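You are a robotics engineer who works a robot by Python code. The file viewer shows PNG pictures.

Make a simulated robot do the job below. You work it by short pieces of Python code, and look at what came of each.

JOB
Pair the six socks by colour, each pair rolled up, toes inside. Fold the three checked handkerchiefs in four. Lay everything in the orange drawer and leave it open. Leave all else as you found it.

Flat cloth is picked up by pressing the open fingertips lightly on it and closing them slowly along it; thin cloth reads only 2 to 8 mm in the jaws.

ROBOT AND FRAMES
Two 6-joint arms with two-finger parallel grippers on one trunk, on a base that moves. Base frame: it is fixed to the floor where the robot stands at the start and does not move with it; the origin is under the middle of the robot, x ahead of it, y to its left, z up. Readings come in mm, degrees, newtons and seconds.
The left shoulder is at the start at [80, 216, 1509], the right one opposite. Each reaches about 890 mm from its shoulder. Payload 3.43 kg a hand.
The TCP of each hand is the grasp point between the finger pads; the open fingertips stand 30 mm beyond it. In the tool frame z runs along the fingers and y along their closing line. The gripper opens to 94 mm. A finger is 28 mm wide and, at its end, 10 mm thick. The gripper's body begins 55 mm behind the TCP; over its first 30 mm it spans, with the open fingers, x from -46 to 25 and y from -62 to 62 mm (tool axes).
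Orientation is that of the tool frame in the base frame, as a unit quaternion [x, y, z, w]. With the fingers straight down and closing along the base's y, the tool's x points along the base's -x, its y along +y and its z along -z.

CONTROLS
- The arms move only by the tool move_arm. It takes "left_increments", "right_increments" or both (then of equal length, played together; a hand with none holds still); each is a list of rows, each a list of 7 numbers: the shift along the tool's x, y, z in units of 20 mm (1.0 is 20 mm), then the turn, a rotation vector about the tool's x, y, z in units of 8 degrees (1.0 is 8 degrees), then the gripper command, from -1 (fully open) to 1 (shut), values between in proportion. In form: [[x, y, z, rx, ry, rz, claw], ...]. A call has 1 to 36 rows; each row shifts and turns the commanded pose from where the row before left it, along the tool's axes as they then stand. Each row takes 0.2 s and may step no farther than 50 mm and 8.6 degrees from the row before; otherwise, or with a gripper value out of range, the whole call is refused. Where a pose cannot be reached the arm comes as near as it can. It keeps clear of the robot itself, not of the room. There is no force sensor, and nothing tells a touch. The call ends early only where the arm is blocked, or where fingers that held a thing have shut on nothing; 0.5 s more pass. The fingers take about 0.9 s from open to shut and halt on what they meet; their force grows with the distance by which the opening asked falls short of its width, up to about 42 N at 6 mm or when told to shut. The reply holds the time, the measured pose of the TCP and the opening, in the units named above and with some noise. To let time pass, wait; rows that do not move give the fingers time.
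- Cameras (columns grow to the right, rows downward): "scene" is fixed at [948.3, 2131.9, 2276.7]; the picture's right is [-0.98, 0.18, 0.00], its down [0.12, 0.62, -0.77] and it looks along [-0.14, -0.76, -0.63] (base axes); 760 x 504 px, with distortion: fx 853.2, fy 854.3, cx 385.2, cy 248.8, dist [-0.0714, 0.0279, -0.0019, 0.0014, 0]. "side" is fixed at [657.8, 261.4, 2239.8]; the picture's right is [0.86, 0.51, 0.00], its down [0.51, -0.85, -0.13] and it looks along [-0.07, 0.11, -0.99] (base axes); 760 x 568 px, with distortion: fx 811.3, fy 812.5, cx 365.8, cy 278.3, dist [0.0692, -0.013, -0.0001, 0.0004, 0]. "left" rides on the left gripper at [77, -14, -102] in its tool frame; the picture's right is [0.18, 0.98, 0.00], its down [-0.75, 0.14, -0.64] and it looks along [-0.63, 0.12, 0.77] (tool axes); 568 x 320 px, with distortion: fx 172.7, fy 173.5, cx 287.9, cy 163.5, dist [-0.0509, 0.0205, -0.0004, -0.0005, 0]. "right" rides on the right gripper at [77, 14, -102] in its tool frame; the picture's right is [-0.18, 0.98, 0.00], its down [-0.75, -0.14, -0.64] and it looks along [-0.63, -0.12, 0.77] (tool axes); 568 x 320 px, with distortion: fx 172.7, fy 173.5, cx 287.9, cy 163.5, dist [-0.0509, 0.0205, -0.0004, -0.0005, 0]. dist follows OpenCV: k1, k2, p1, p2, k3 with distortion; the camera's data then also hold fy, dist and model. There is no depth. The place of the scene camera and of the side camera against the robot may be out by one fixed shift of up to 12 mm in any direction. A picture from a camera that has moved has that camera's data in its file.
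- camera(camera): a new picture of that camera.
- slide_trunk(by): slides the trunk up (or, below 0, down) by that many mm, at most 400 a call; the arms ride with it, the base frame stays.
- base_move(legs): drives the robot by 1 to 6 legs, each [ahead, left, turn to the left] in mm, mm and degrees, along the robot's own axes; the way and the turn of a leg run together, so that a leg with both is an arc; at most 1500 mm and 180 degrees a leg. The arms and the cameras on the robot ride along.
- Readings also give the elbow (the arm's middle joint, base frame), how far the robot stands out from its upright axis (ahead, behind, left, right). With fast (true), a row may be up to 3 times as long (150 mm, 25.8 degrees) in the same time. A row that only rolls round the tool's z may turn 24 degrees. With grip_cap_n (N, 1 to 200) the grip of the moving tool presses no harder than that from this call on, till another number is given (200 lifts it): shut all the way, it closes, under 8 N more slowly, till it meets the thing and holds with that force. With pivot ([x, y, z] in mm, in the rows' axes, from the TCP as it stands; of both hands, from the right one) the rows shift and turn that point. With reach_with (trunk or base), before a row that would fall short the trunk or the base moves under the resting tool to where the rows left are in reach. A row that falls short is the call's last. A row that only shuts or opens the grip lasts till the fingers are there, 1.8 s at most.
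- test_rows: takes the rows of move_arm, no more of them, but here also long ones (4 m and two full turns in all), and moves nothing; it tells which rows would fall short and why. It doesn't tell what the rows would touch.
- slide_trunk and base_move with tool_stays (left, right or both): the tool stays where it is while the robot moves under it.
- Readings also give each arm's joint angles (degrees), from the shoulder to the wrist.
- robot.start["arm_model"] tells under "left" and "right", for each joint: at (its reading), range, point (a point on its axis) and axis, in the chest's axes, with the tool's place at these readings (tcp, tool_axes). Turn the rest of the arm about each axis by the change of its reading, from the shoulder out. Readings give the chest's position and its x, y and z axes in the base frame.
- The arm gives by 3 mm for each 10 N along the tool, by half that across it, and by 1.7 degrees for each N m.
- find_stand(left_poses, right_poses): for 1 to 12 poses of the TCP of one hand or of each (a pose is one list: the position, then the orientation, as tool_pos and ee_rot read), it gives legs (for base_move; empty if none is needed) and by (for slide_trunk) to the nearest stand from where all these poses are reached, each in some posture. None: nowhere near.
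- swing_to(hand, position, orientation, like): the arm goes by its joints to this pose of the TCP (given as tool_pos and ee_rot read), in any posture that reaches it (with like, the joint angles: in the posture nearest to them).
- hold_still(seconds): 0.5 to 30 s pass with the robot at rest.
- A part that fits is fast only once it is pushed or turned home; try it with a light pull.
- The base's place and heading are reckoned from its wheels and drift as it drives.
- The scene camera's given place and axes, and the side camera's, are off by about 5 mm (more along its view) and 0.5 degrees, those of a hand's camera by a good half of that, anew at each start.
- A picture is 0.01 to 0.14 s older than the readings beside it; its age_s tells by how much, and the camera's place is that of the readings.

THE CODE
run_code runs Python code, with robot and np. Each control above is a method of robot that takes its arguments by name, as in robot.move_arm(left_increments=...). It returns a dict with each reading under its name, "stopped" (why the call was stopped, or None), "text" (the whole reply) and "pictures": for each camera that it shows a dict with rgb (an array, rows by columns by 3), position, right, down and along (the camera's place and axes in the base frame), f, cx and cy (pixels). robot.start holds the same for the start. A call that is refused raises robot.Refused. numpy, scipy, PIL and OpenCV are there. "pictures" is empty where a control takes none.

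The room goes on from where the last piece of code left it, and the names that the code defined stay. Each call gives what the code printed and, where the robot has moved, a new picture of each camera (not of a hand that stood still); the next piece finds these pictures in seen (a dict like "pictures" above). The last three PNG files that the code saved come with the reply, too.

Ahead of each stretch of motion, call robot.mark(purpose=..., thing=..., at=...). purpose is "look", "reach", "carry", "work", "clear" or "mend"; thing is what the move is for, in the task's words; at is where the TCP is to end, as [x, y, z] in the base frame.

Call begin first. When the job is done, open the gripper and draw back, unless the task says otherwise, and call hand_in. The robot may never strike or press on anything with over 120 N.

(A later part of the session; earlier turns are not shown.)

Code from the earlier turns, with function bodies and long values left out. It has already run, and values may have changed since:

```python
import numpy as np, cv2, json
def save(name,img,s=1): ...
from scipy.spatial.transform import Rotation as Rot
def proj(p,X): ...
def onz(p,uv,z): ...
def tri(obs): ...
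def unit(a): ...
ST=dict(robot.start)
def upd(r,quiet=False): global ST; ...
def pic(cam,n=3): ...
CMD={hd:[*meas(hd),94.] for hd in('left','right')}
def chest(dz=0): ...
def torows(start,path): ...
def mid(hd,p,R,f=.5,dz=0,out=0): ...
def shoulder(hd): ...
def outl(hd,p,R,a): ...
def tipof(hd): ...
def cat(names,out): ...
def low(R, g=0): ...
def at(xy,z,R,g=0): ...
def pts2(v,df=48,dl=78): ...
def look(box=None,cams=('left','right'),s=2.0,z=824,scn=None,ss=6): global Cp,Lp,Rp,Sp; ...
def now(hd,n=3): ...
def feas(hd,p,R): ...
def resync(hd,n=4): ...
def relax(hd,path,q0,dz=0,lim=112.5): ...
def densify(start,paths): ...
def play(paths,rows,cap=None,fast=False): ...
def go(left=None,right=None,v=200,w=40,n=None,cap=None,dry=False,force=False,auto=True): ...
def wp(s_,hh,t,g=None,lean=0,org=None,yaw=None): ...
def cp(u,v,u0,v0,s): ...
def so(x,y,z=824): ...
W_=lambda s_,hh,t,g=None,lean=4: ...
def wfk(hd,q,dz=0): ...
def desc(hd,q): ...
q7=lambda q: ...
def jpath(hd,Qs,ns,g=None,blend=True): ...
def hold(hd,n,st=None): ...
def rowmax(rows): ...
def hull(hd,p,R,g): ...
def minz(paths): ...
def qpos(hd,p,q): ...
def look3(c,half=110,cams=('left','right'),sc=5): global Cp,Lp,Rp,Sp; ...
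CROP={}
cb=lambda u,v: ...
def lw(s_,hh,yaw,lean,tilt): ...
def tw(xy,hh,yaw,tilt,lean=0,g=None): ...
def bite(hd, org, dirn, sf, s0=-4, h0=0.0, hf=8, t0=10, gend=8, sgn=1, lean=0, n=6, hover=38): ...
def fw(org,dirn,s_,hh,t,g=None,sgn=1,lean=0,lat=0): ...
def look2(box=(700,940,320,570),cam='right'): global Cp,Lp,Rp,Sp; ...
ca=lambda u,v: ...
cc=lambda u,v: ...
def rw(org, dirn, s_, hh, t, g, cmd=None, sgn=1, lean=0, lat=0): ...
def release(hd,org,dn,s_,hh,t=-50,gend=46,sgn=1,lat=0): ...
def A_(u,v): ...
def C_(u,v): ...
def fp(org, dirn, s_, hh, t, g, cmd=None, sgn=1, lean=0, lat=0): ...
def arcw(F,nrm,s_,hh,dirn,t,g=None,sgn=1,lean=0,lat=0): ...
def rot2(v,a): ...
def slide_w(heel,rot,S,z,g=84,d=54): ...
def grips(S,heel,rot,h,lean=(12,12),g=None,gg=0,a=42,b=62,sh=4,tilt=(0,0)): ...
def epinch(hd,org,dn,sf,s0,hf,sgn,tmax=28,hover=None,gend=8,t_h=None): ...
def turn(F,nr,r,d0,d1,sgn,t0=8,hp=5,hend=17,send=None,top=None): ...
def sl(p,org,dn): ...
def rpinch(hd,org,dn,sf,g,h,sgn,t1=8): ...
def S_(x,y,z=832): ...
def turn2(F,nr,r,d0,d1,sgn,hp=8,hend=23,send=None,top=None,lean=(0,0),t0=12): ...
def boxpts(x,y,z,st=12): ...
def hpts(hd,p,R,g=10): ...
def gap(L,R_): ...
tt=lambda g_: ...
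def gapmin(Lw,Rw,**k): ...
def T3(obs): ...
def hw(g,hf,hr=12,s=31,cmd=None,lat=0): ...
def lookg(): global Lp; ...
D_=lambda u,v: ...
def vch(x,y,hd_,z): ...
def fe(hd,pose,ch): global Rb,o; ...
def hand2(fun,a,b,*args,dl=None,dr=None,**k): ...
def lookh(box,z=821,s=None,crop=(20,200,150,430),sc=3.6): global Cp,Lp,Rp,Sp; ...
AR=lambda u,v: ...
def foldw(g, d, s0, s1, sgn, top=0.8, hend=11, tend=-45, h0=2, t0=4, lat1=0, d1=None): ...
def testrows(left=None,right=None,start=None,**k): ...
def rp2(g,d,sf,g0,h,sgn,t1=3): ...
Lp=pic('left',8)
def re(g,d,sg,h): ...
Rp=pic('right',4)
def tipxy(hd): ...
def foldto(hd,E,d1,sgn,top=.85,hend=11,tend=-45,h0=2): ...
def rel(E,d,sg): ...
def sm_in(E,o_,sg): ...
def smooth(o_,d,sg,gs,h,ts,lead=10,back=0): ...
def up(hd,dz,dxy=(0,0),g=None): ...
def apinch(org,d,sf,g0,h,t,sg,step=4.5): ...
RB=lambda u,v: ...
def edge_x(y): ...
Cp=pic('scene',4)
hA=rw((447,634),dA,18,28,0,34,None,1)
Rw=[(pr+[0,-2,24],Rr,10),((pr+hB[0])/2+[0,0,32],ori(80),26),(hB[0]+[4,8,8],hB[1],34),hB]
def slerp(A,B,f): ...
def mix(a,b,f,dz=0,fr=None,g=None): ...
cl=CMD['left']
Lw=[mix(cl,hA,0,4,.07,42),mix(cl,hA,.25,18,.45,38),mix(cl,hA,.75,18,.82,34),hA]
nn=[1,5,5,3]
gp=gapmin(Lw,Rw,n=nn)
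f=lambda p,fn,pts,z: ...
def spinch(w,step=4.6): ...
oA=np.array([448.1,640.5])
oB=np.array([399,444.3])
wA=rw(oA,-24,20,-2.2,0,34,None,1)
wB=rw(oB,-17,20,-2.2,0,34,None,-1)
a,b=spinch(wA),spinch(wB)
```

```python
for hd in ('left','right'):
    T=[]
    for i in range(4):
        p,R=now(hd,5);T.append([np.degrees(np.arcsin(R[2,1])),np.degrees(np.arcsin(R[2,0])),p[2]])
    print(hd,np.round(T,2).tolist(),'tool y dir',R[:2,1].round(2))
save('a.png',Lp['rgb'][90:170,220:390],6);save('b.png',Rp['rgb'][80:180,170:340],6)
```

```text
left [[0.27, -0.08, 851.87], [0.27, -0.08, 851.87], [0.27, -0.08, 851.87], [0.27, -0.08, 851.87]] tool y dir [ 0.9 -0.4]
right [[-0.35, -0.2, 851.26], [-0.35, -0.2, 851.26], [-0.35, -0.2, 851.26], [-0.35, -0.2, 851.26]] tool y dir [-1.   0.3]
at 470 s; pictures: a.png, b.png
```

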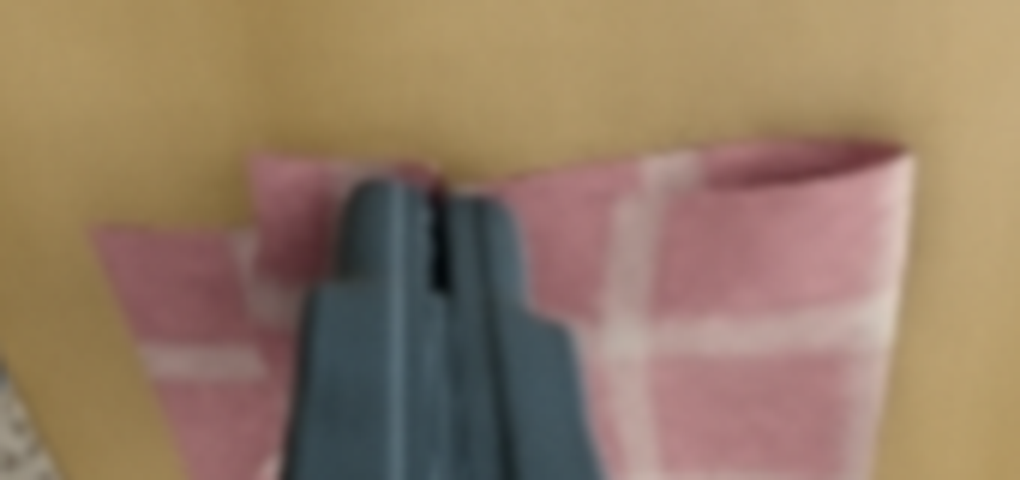

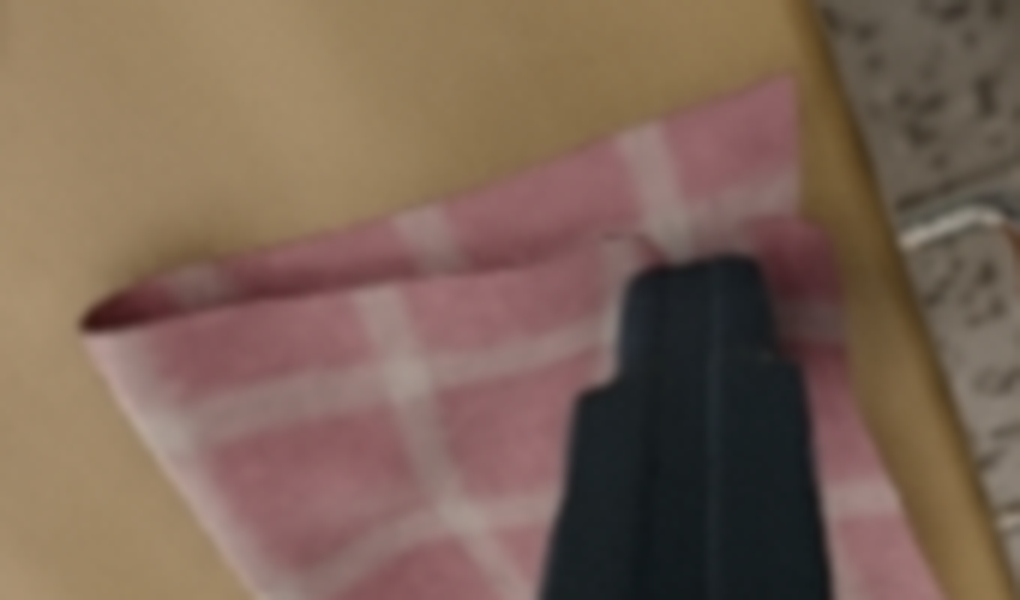

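```python
w=rw(oB,-17,26,13,-.35,36,None,-1)
robot.mark(purpose='mend',thing='pink checked handkerchief',at=w[0].round().tolist())
go(right=[up('right',11,(0,0),0),w],n=[1,2])
lookh((380,620,340,680))
```

```text
right rows 3 err 0.1@0 qmin [-21.  -3.  99.   0. -97. -56.] qmax [-20.  -2.  99.   0. -96. -56.] dq 1.0 elbowz 1068
  right t 471.4 [440.5 429.7 864.5] dev [-0.8 -1.7  1.6] rot 0.3 open 36.0 q [-20.  -3. 100.   0. -97. -57.] chest z 1431.6
at 471 s; pictures: scene, right, side, a.png, b.png, c.png
```

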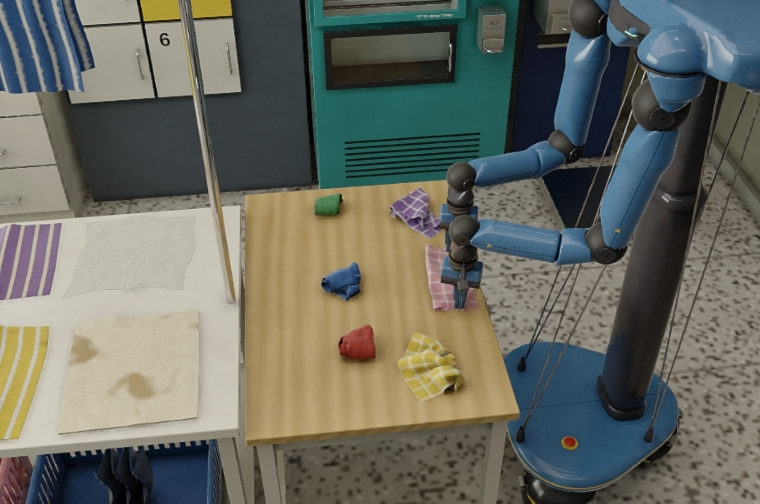

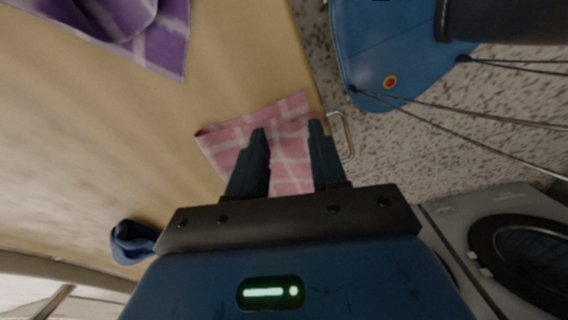

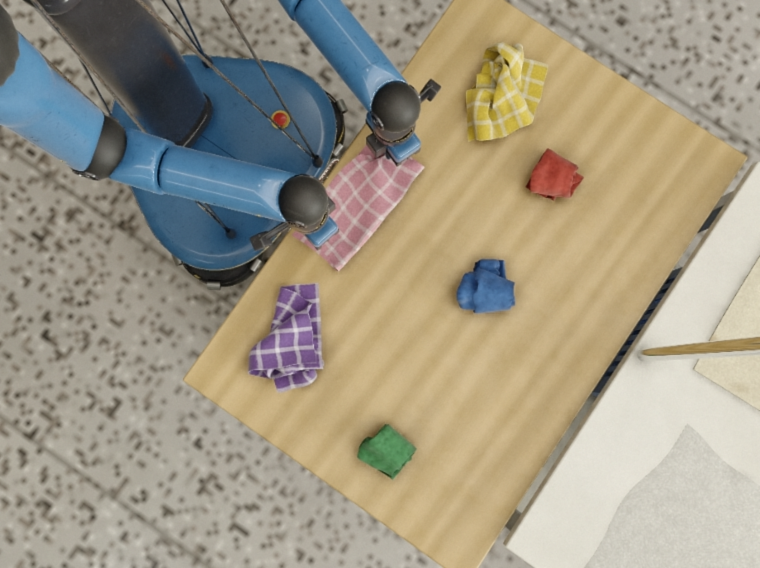

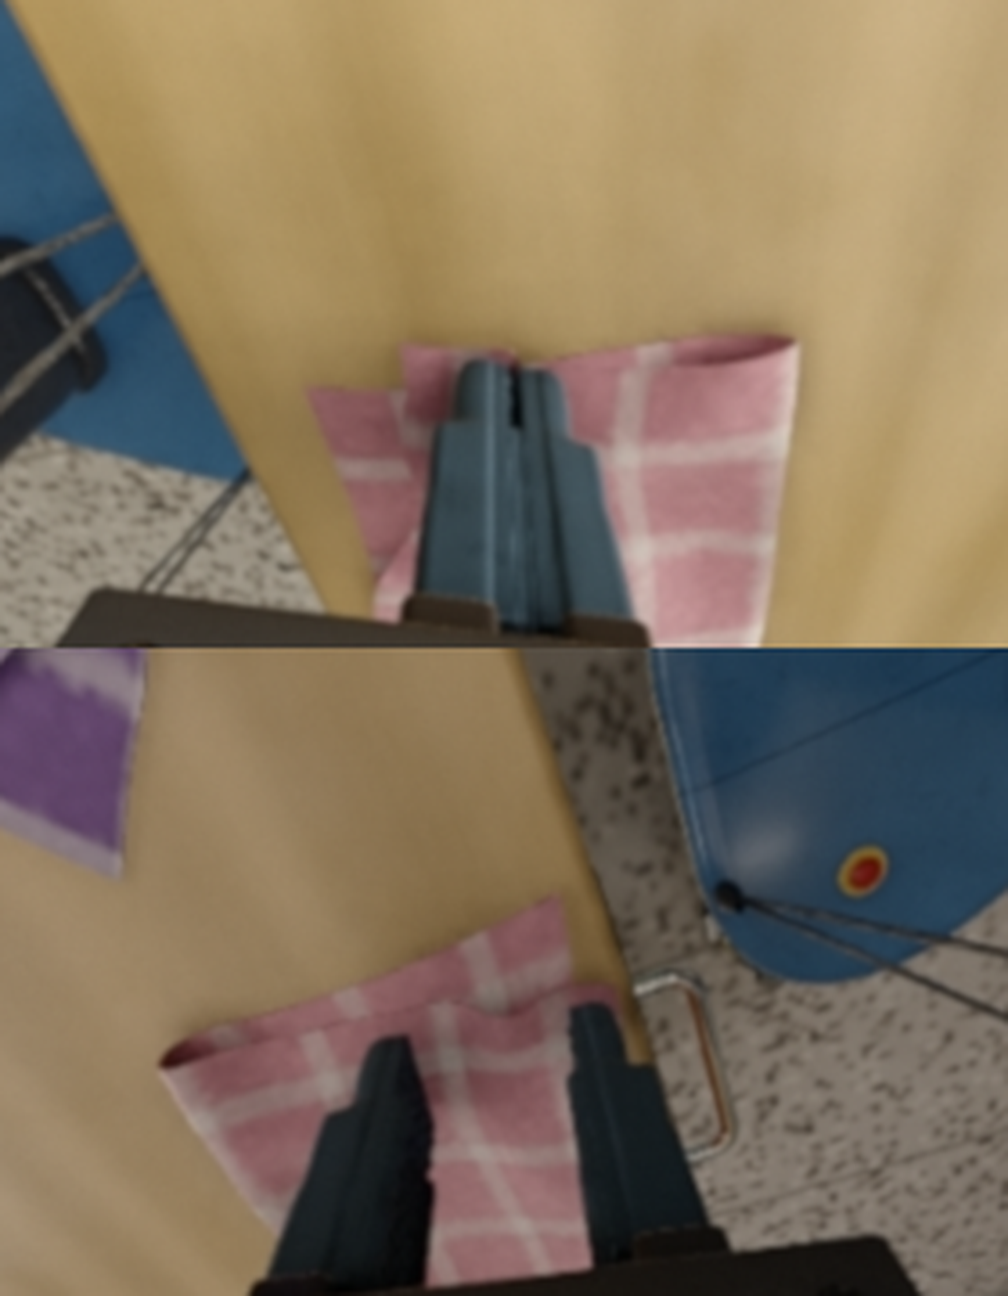

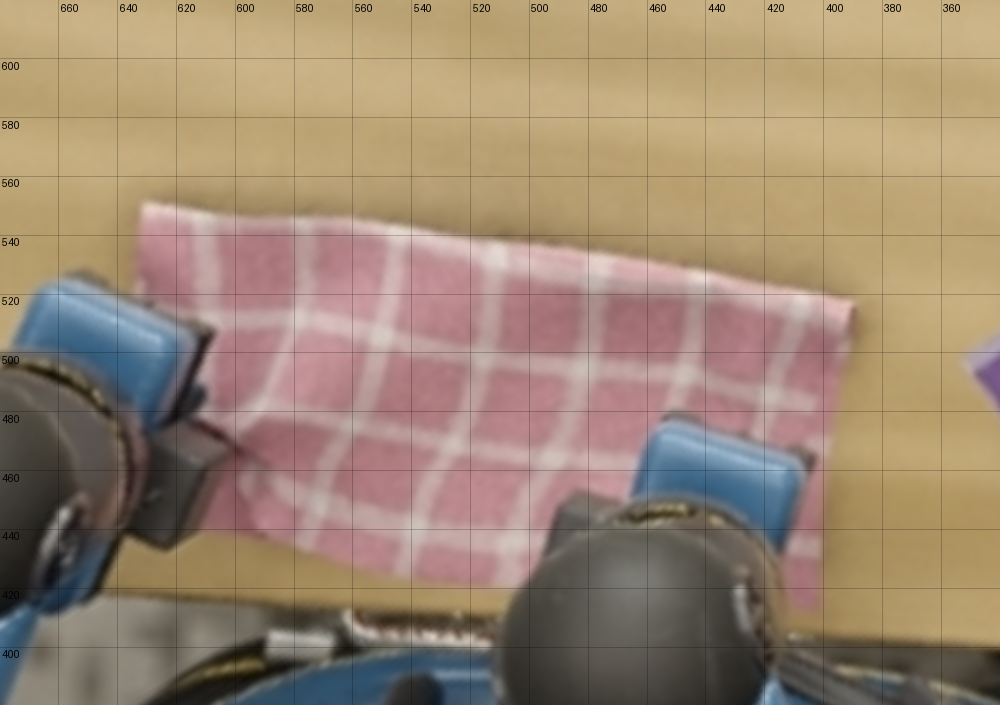

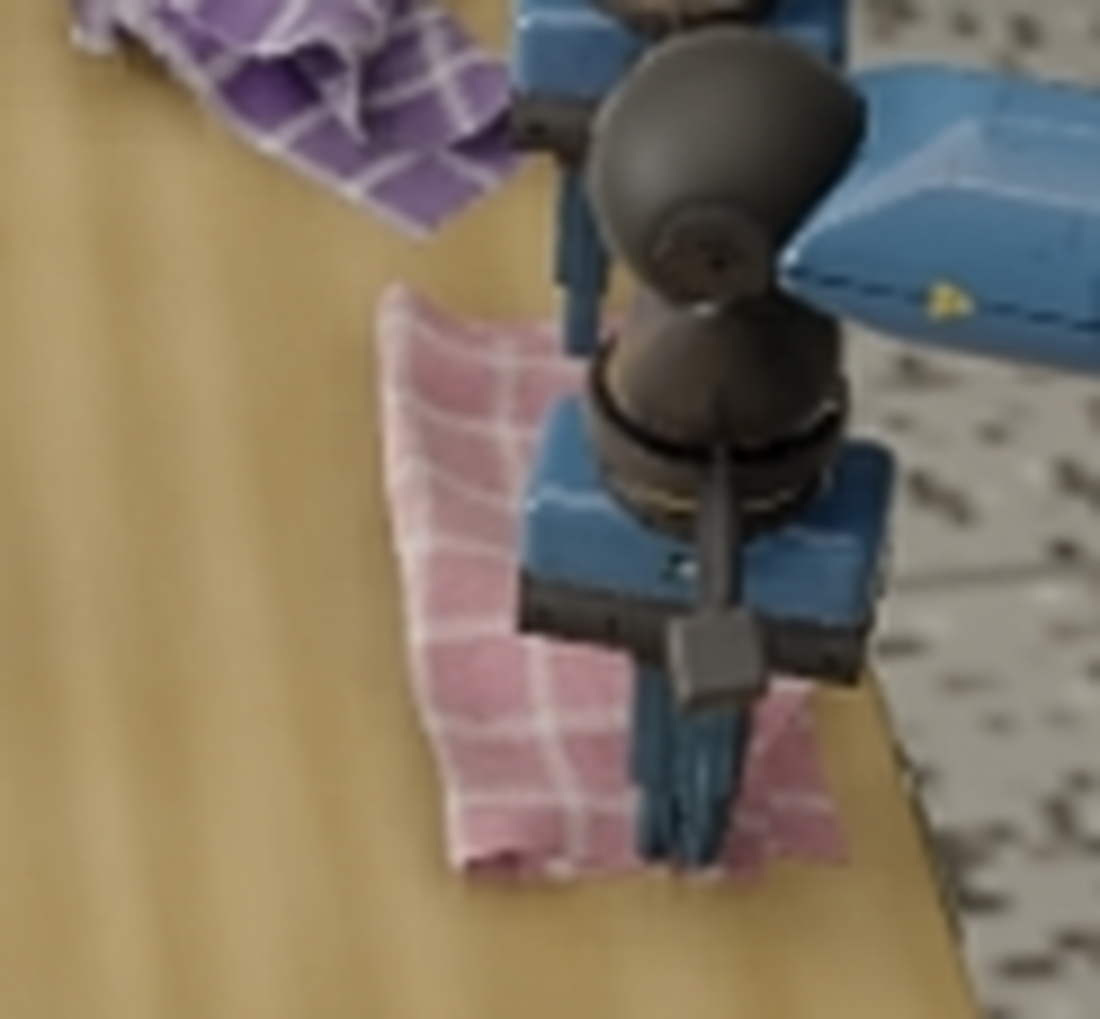

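```python
print(f(Rp,AR,[(613,986),(560,990),(500,1015),(440,1003),(310,1032)],824))
B=onz(Rp,AR(613,986),823.5)[:2]
oB=B+18*unit(73)
wB=rw(oB,-17,18,-2.6,-.45,37,None,-1);print(oB,wB[0])
robot.mark(purpose='reach',thing='pink checked handkerchief',at=wB[0].round().tolist())
go(right=[wB],n=[2])
p,R=now('right');print('tilt',np.degrees(np.arcsin(R[2,1])),np.degrees(np.arcsin(R[2,0])),p)
go(right=[(None,None,29),(None,None,21),(None,None,11),(None,None,0)],n=[1,1,1,1])
lookh((380,620,340,680))
```

```text
[[407.9, 428.5], [419.8, 423.6], [435.8, 422.8], [447.4, 413.1], [481.0, 404.5]]
[413.2 446. ] [448.3 435.2 847.3]
right rows 2 err 0.2@0 qmin [-20.  -2.  94.   0. -95. -56.] qmax [-20.  -1.  97.   0. -94. -56.] dq 2.0 elbowz 1068
  right t 472.3 [447.8 433.7 852. ] dev [-0.5 -1.5  4.7] rot 0.2 open 35.9 q [-20.  -1.  95.   0. -95. -56.] chest z 1431.8
tilt 0.34879078652670464 -0.06193196594309439 [447.7 434.3 851.2]
right rows 4 err 0.0@0 qmin [-20.  -1.  94.   0. -94. -56.] qmax [-20.  -1.  94.   0. -94. -56.] dq 0.0 elbowz 1069
  right t 478.8 [449.2 434.3 852.3] dev [ 0.9 -0.9  5. ] rot 0.6 open 2.2 q [-20.  -1.  96.   0. -94. -56.] chest z 1431.7
at 479 s; pictures: scene, right, side, a.png, b.png, c.png
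```

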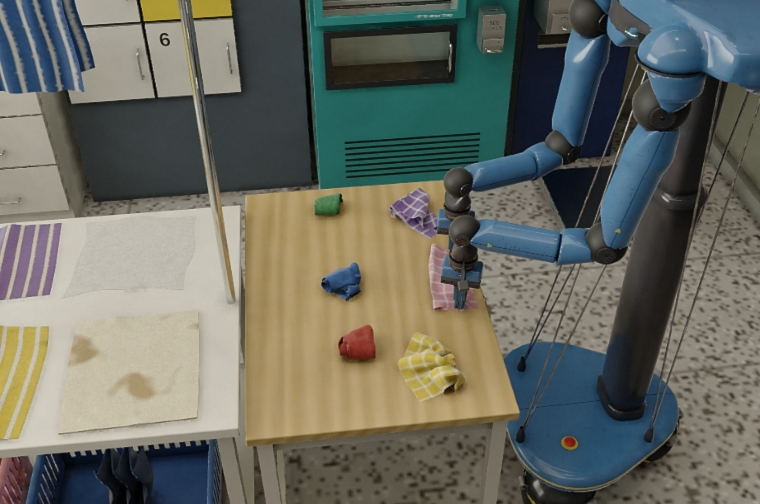

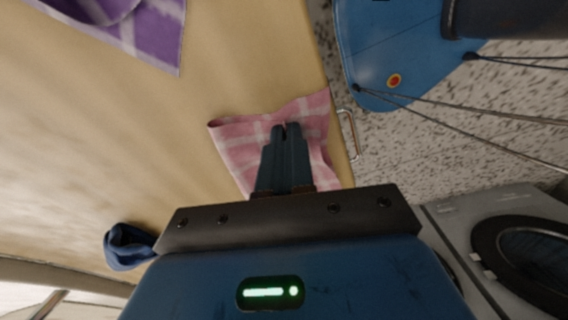

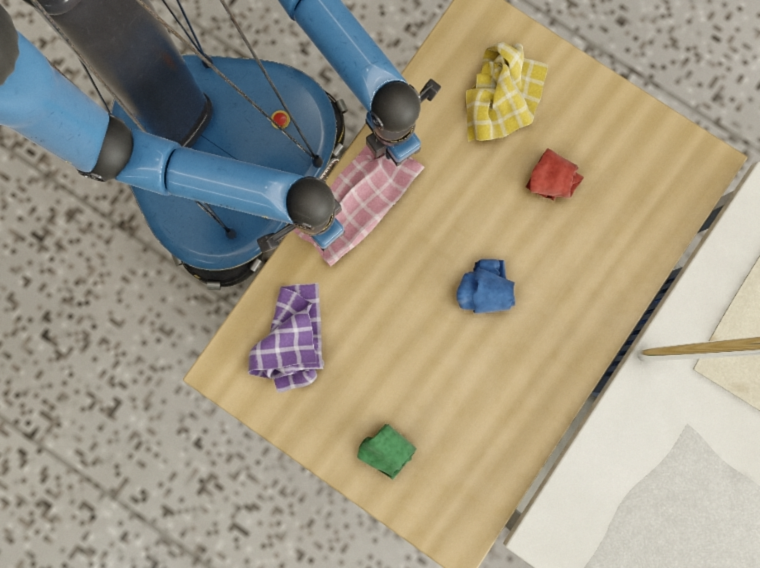

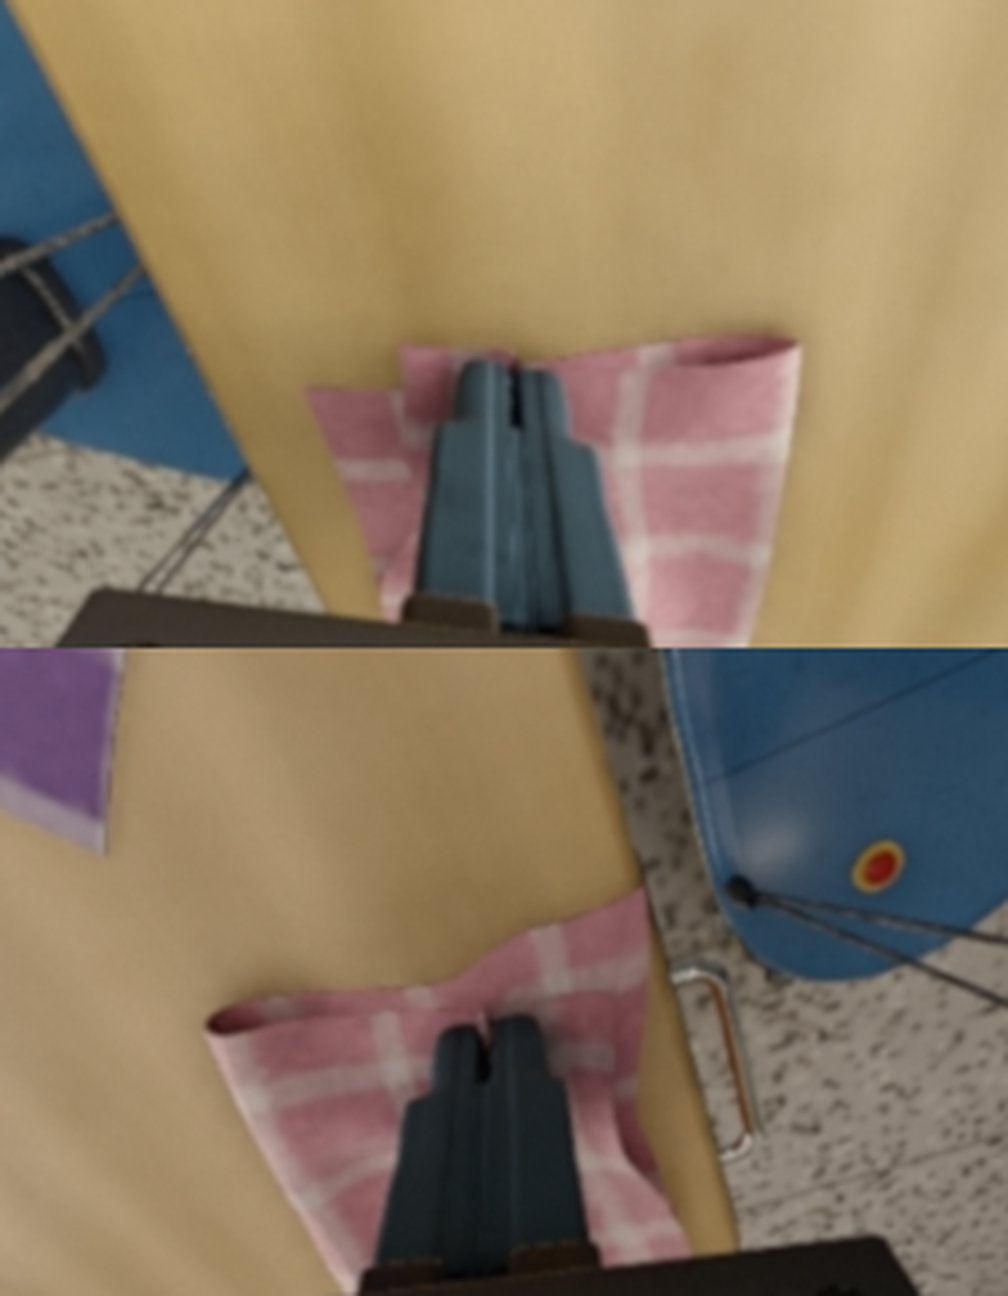

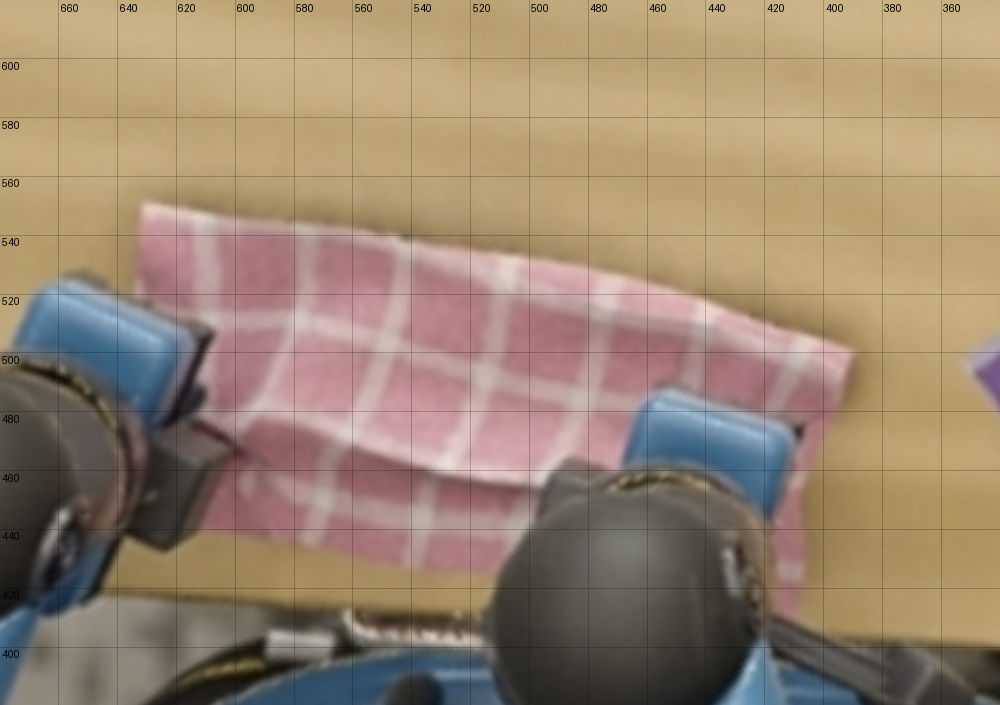

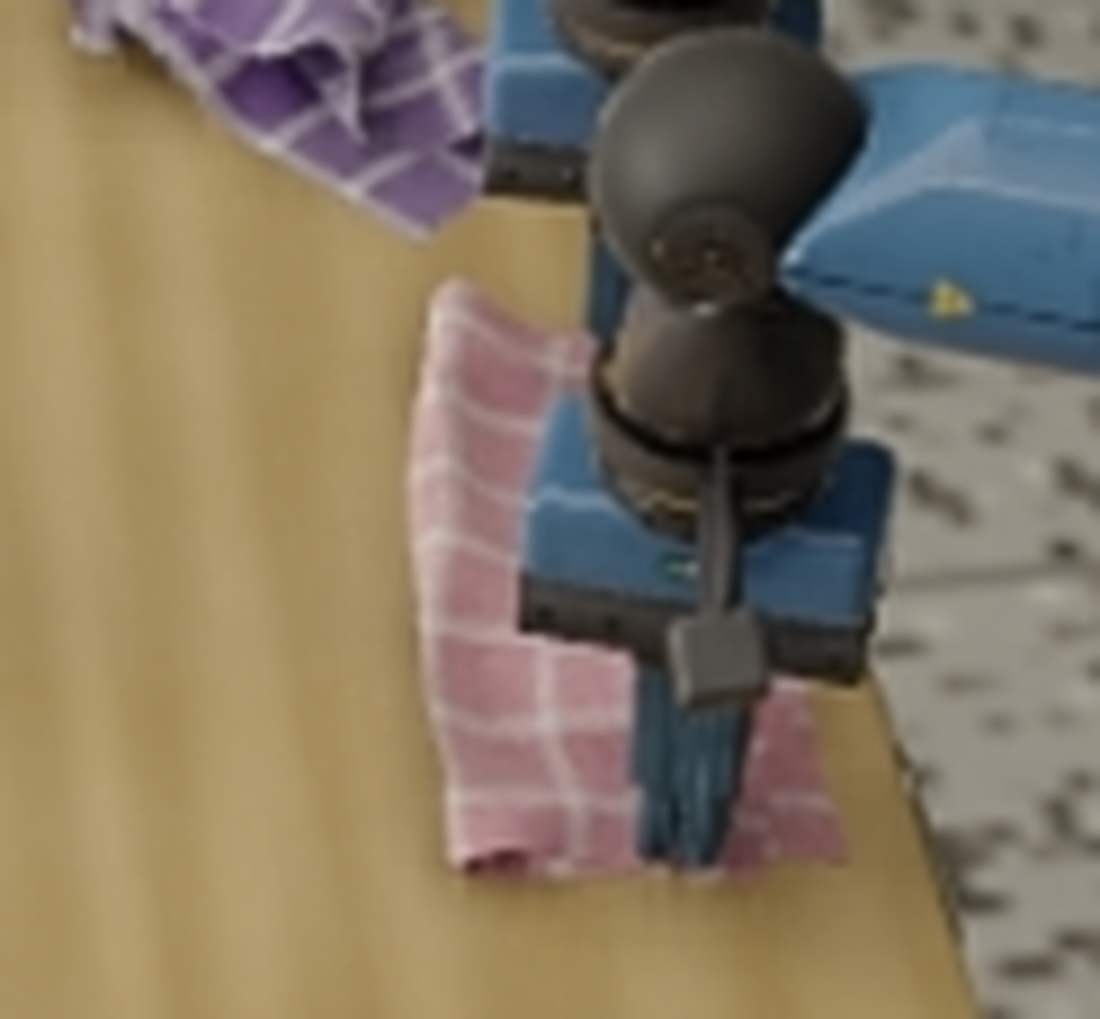

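```python
DT=-3.3
def two(c,h,t,w=211,d=DT,g=0,dh=0,dx=0,gg=2):
    # both hands, FRONT(far) pad tip edge; c centre; t>0 fingers point away from the robot
    c=np.array(c,float)
    return (fp(c+unit(d+90)*w/2,d,dx,h+dh,t,gg,g,1),fp(c-unit(d+90)*w/2,d,-dx,h-dh,t,gg,g,-1))
def go2(P,**k): return go(left=[p[0] for p in P],right=[p[1] for p in P],**k)
P=[two((467,530),22,2,197,-13),two((470,530),80,12,208,-7)]
robot.mark(purpose='work',thing='pink checked handkerchief',at=P[-1][0][0].round().tolist())
go2(P,n=[2,3])
lookh((380,620,340,680))
```

```text
left rows 5 err 0.1@0 qmin [-20.  -5.  93.  -3. -98. -87.] qmax [-18.   2. 112.  -0. -94. -75.] dq 7.0 elbowz 1068
right rows 5 err 0.1@0 qmin [-22.  -6.  97.  -5. -98. -65.] qmax [-20.  -2. 114.  -0. -95. -58.] dq 5.0 elbowz 1068
  left t 480.3 [476.4 634.4 929.9] dev [0.9 0.3 0.8] rot 0.2 open 1.3 q [-20.  -5. 113.  -3. -96. -75.] chest z 1431.6
  right t 480.3 [449.8 426.8 931.5] dev [-0.4 -0.9  2.4] rot 0.2 open 2.2 q [-22.  -6. 115.  -5. -97. -66.] chest z 1431.6
at 481 s; pictures: scene, right, left, side, a.png, b.png, c.png
```

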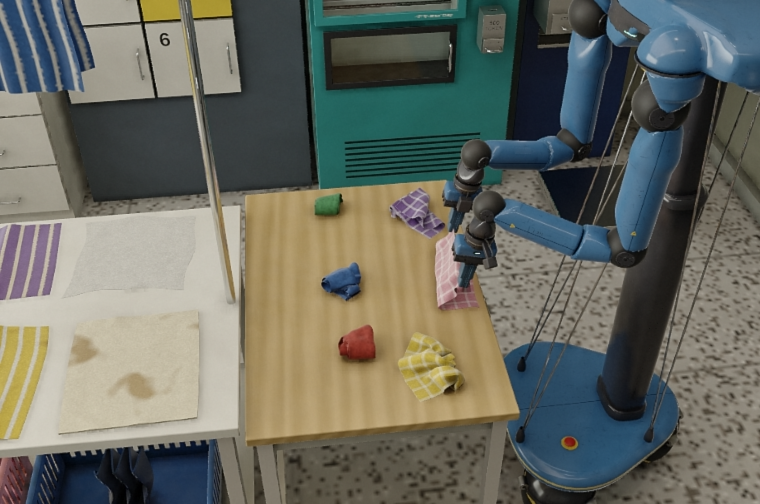

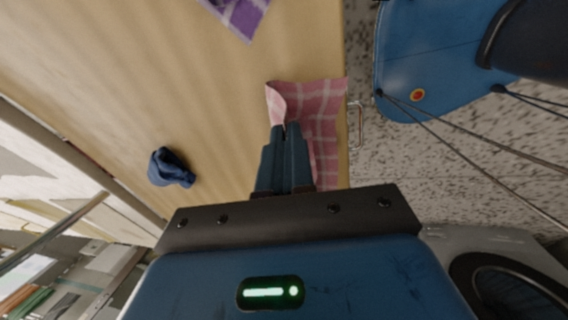

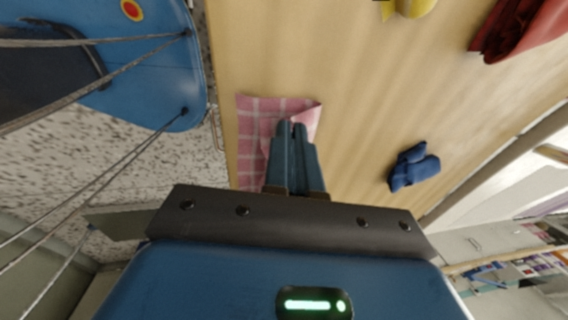

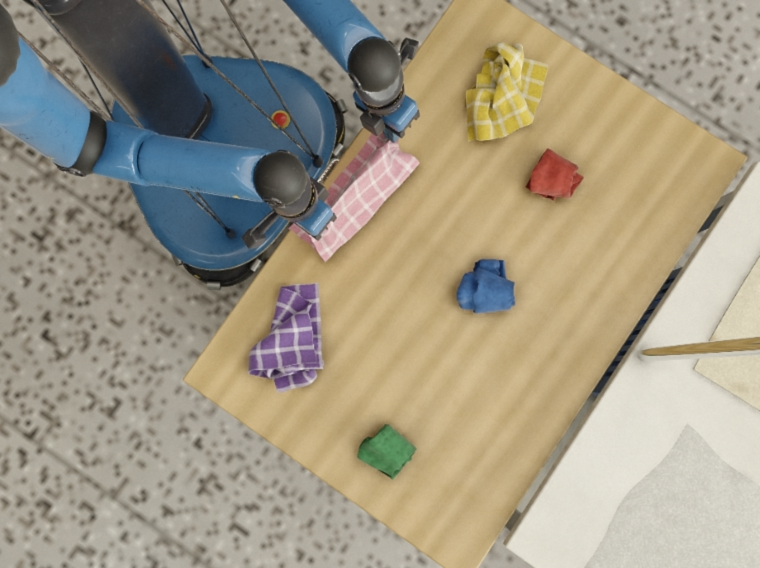

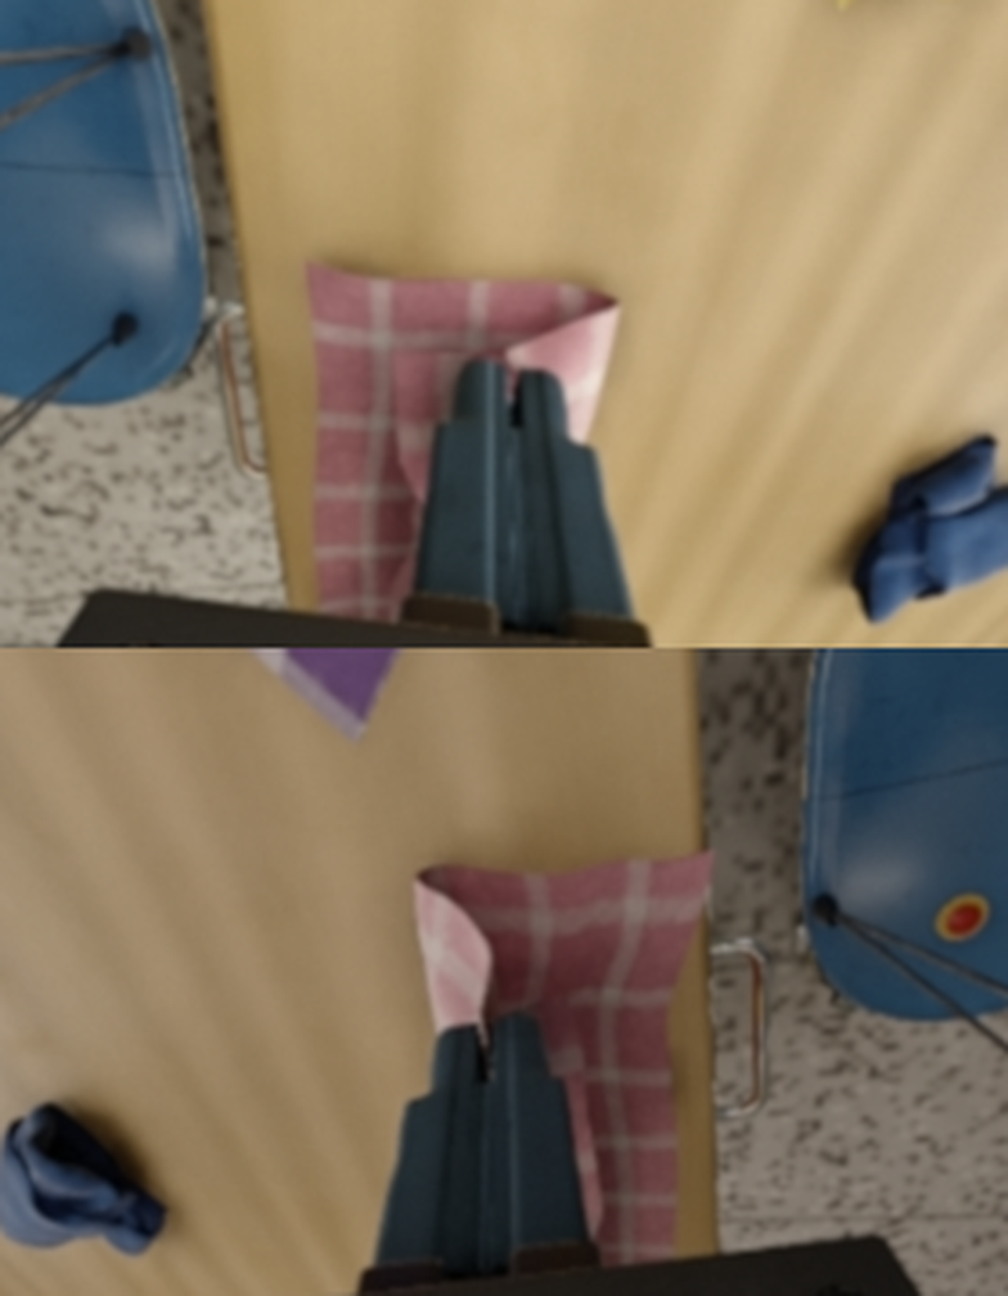

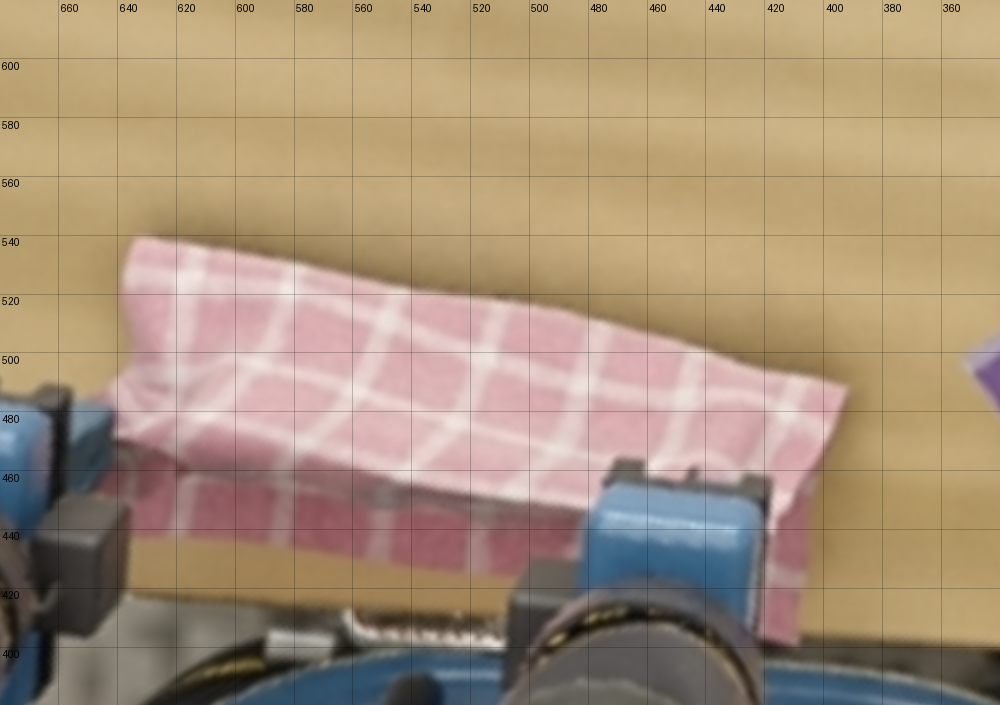

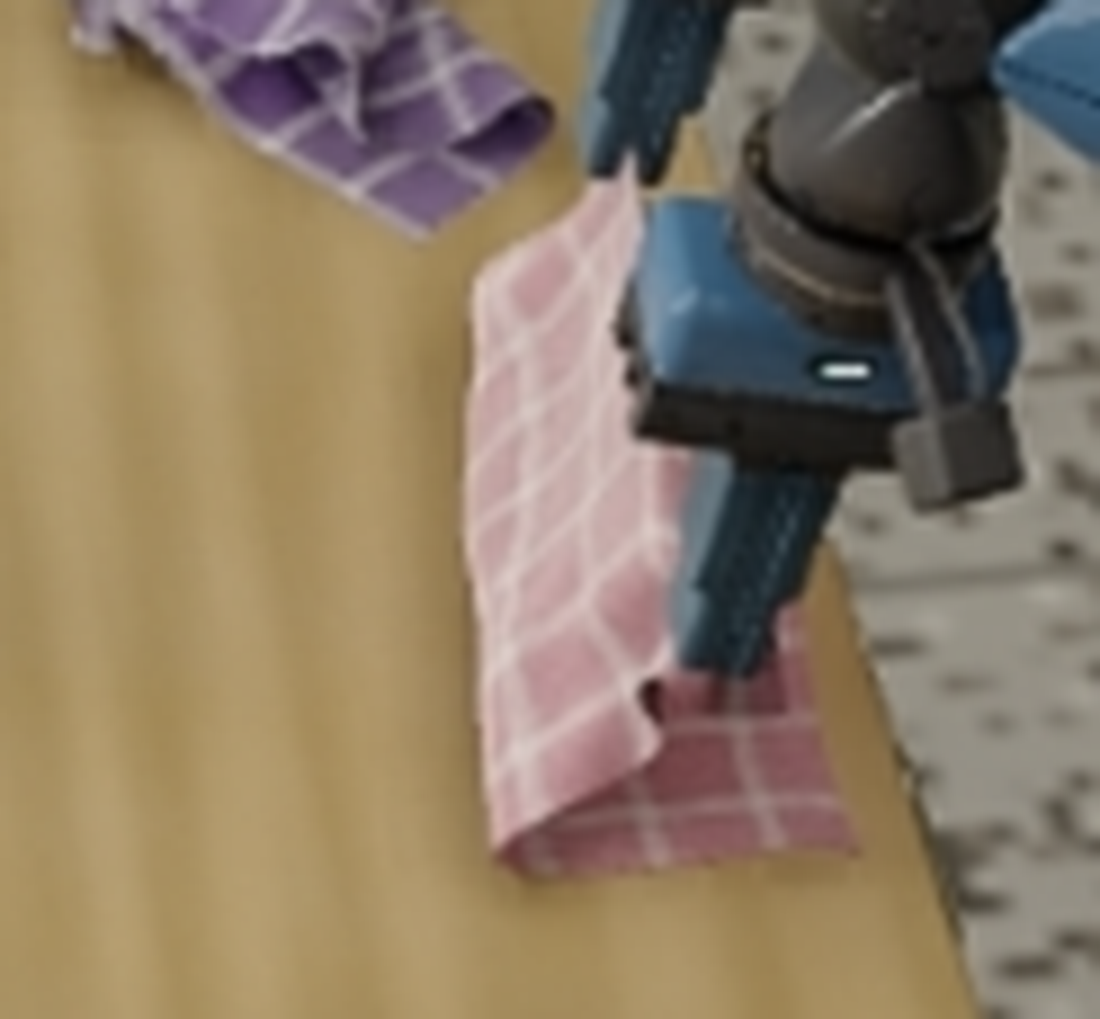

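```python
P=[two((478,530),150,22,210,-4),two((480,530),222,31,211,DT)]
robot.mark(purpose='carry',thing='pink checked handkerchief',at=(P[-1][0][0]+[17,320,0]).round().tolist())
go2(P,n=[2,3])
Cp=pic('scene',3);u,v=proj(Cp,np.array([480,530,930.])).astype(int);save('a.png',Cp['rgb'][v-80:v+70,u-70:u+70],6)
print(ST['left_opening'],ST['right_opening'],{k:ST[k] for k in ST if 'base' in k or 'stand' in k})
```

```text
left rows 5 err 0.0@1 qmin [ -25.   -7.  119.  -13. -102.  -73.] qmax [-21.  -7. 137.  -5. -96. -71.] dq 7.0 elbowz 1068
right rows 5 err 0.0@1 qmin [ -26.   -8.  120.  -13. -103.  -70.] qmax [-23.  -7. 137.  -7. -96. -67.] dq 7.0 elbowz 1068
  left t 482.2 [ 469.5  636.9 1068.6] dev [-0.3  0.6  1.4] rot 0.3 open 1.3 q [ -25.   -8.  138.  -13. -101.  -71.] chest z 1431.6
  right t 482.2 [ 456.6  424.4 1070.9] dev [-1.  -1.2  3.7] rot 0.4 open 2.2 q [ -25.   -7.  138.  -13. -102.  -70.] chest z 1431.6
1.3 2.2 {'stands out': [440.0, 380.0, 340.0, 360.0]}
at 483 s; pictures: scene, right, left, side, a.png
```

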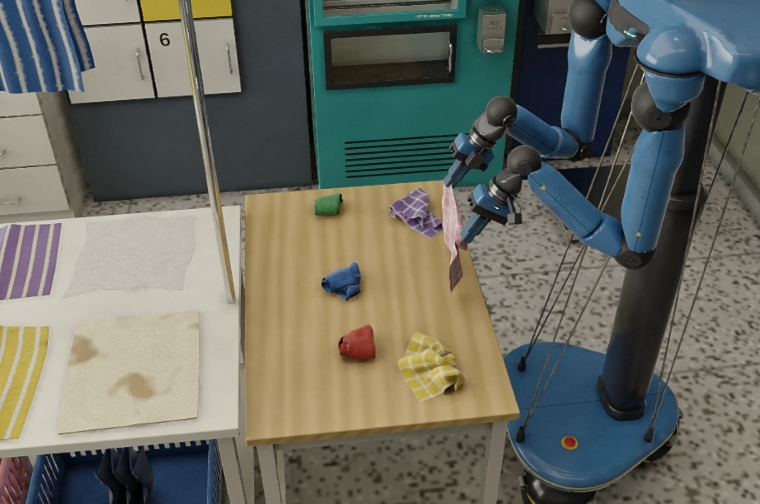

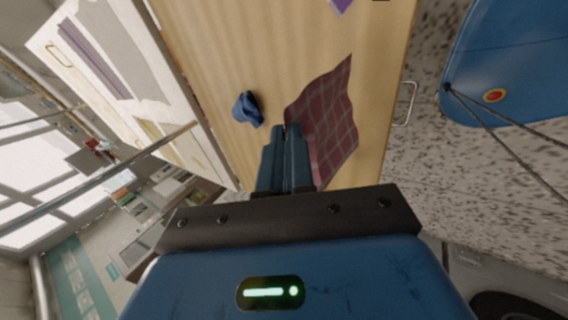

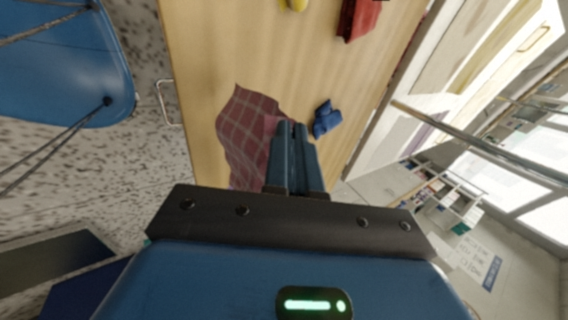

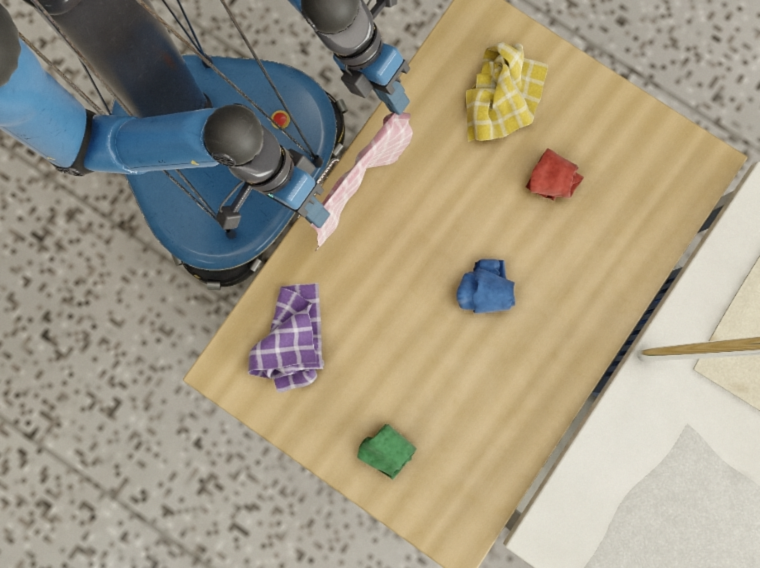

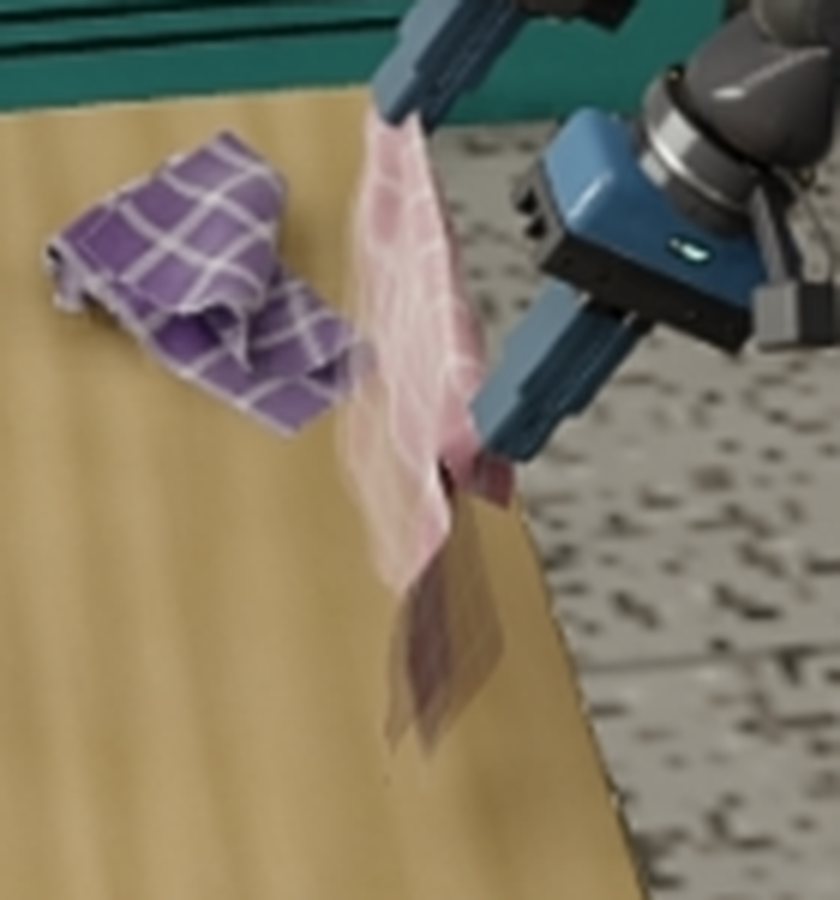

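```python
r=robot.base_move(legs=[[0,330,0]]);upd(r);print(r['text'][:600])
resync('left');resync('right');o,Rb=chest();print(o,np.degrees(np.arctan2(Rb[1,0],Rb[0,0])),CMD['left'][0],CMD['right'][0])
lookh((380,700,720,1060),crop=(0,220,110,470),sc=2.8)
u,v=proj(Cp,np.array([490,880,930.])).astype(int);save('c.png',Cp['rgb'][v-90:v+90,u-80:u+80],6);CROP['c']=(u-80,v-90,6)
```

```text
t 487.9 stopped: None
  left [488.3, 972.9, 1068.3] open 1.3 q [-25.1, -7.6, 0.0, 137.8, -12.8, -101.0, -70.7]
  right [477.1, 760.6, 1070.8] open 2.2 q [-25.3, -7.3, 0.0, 138.0, -12.9, -101.6, -70.4]
clock: 487.9
left_tool_pos: [488.3, 972.9, 1068.3]
left_ee_rot: [0.698, 0.663, 0.184, 0.196]
left_opening: 1.3
left_joint angles: [-25.1, -7.6, 0.0, 137.8, -12.8, -101.0, -70.7]
left_elbow: [146.0, 1103.0, 1068.0]
right_tool_pos: [477.1, 760.6, 1070.8]
right_ee_rot: [-0.663, 0.699, -0.193, 0.186]
right_opening: 2.2
right_joint angles: [-25.3, -7.3, 0.0, 138.0, -12.9, -101.6, -70.4]
right_elbow: [126.0, 663.0, 1068.0]
trunk travel left (down, up): [-763.0, 77.0]
robot x, y, heading: [61.7, 886.3, -3.3]
stands out: [440.0, 380.0, 340.0, 370.0]
chest position: [66.0, 887.6, 1431.6]
chest axes: [[
[  66.   887.6 1431.6] -2.9061869638255153 [ 488.   972.7 1067.6] [ 477.5  761.1 1069.8]
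at 488 s; pictures: scene, right, left, side, a.png, b.png, c.png
```

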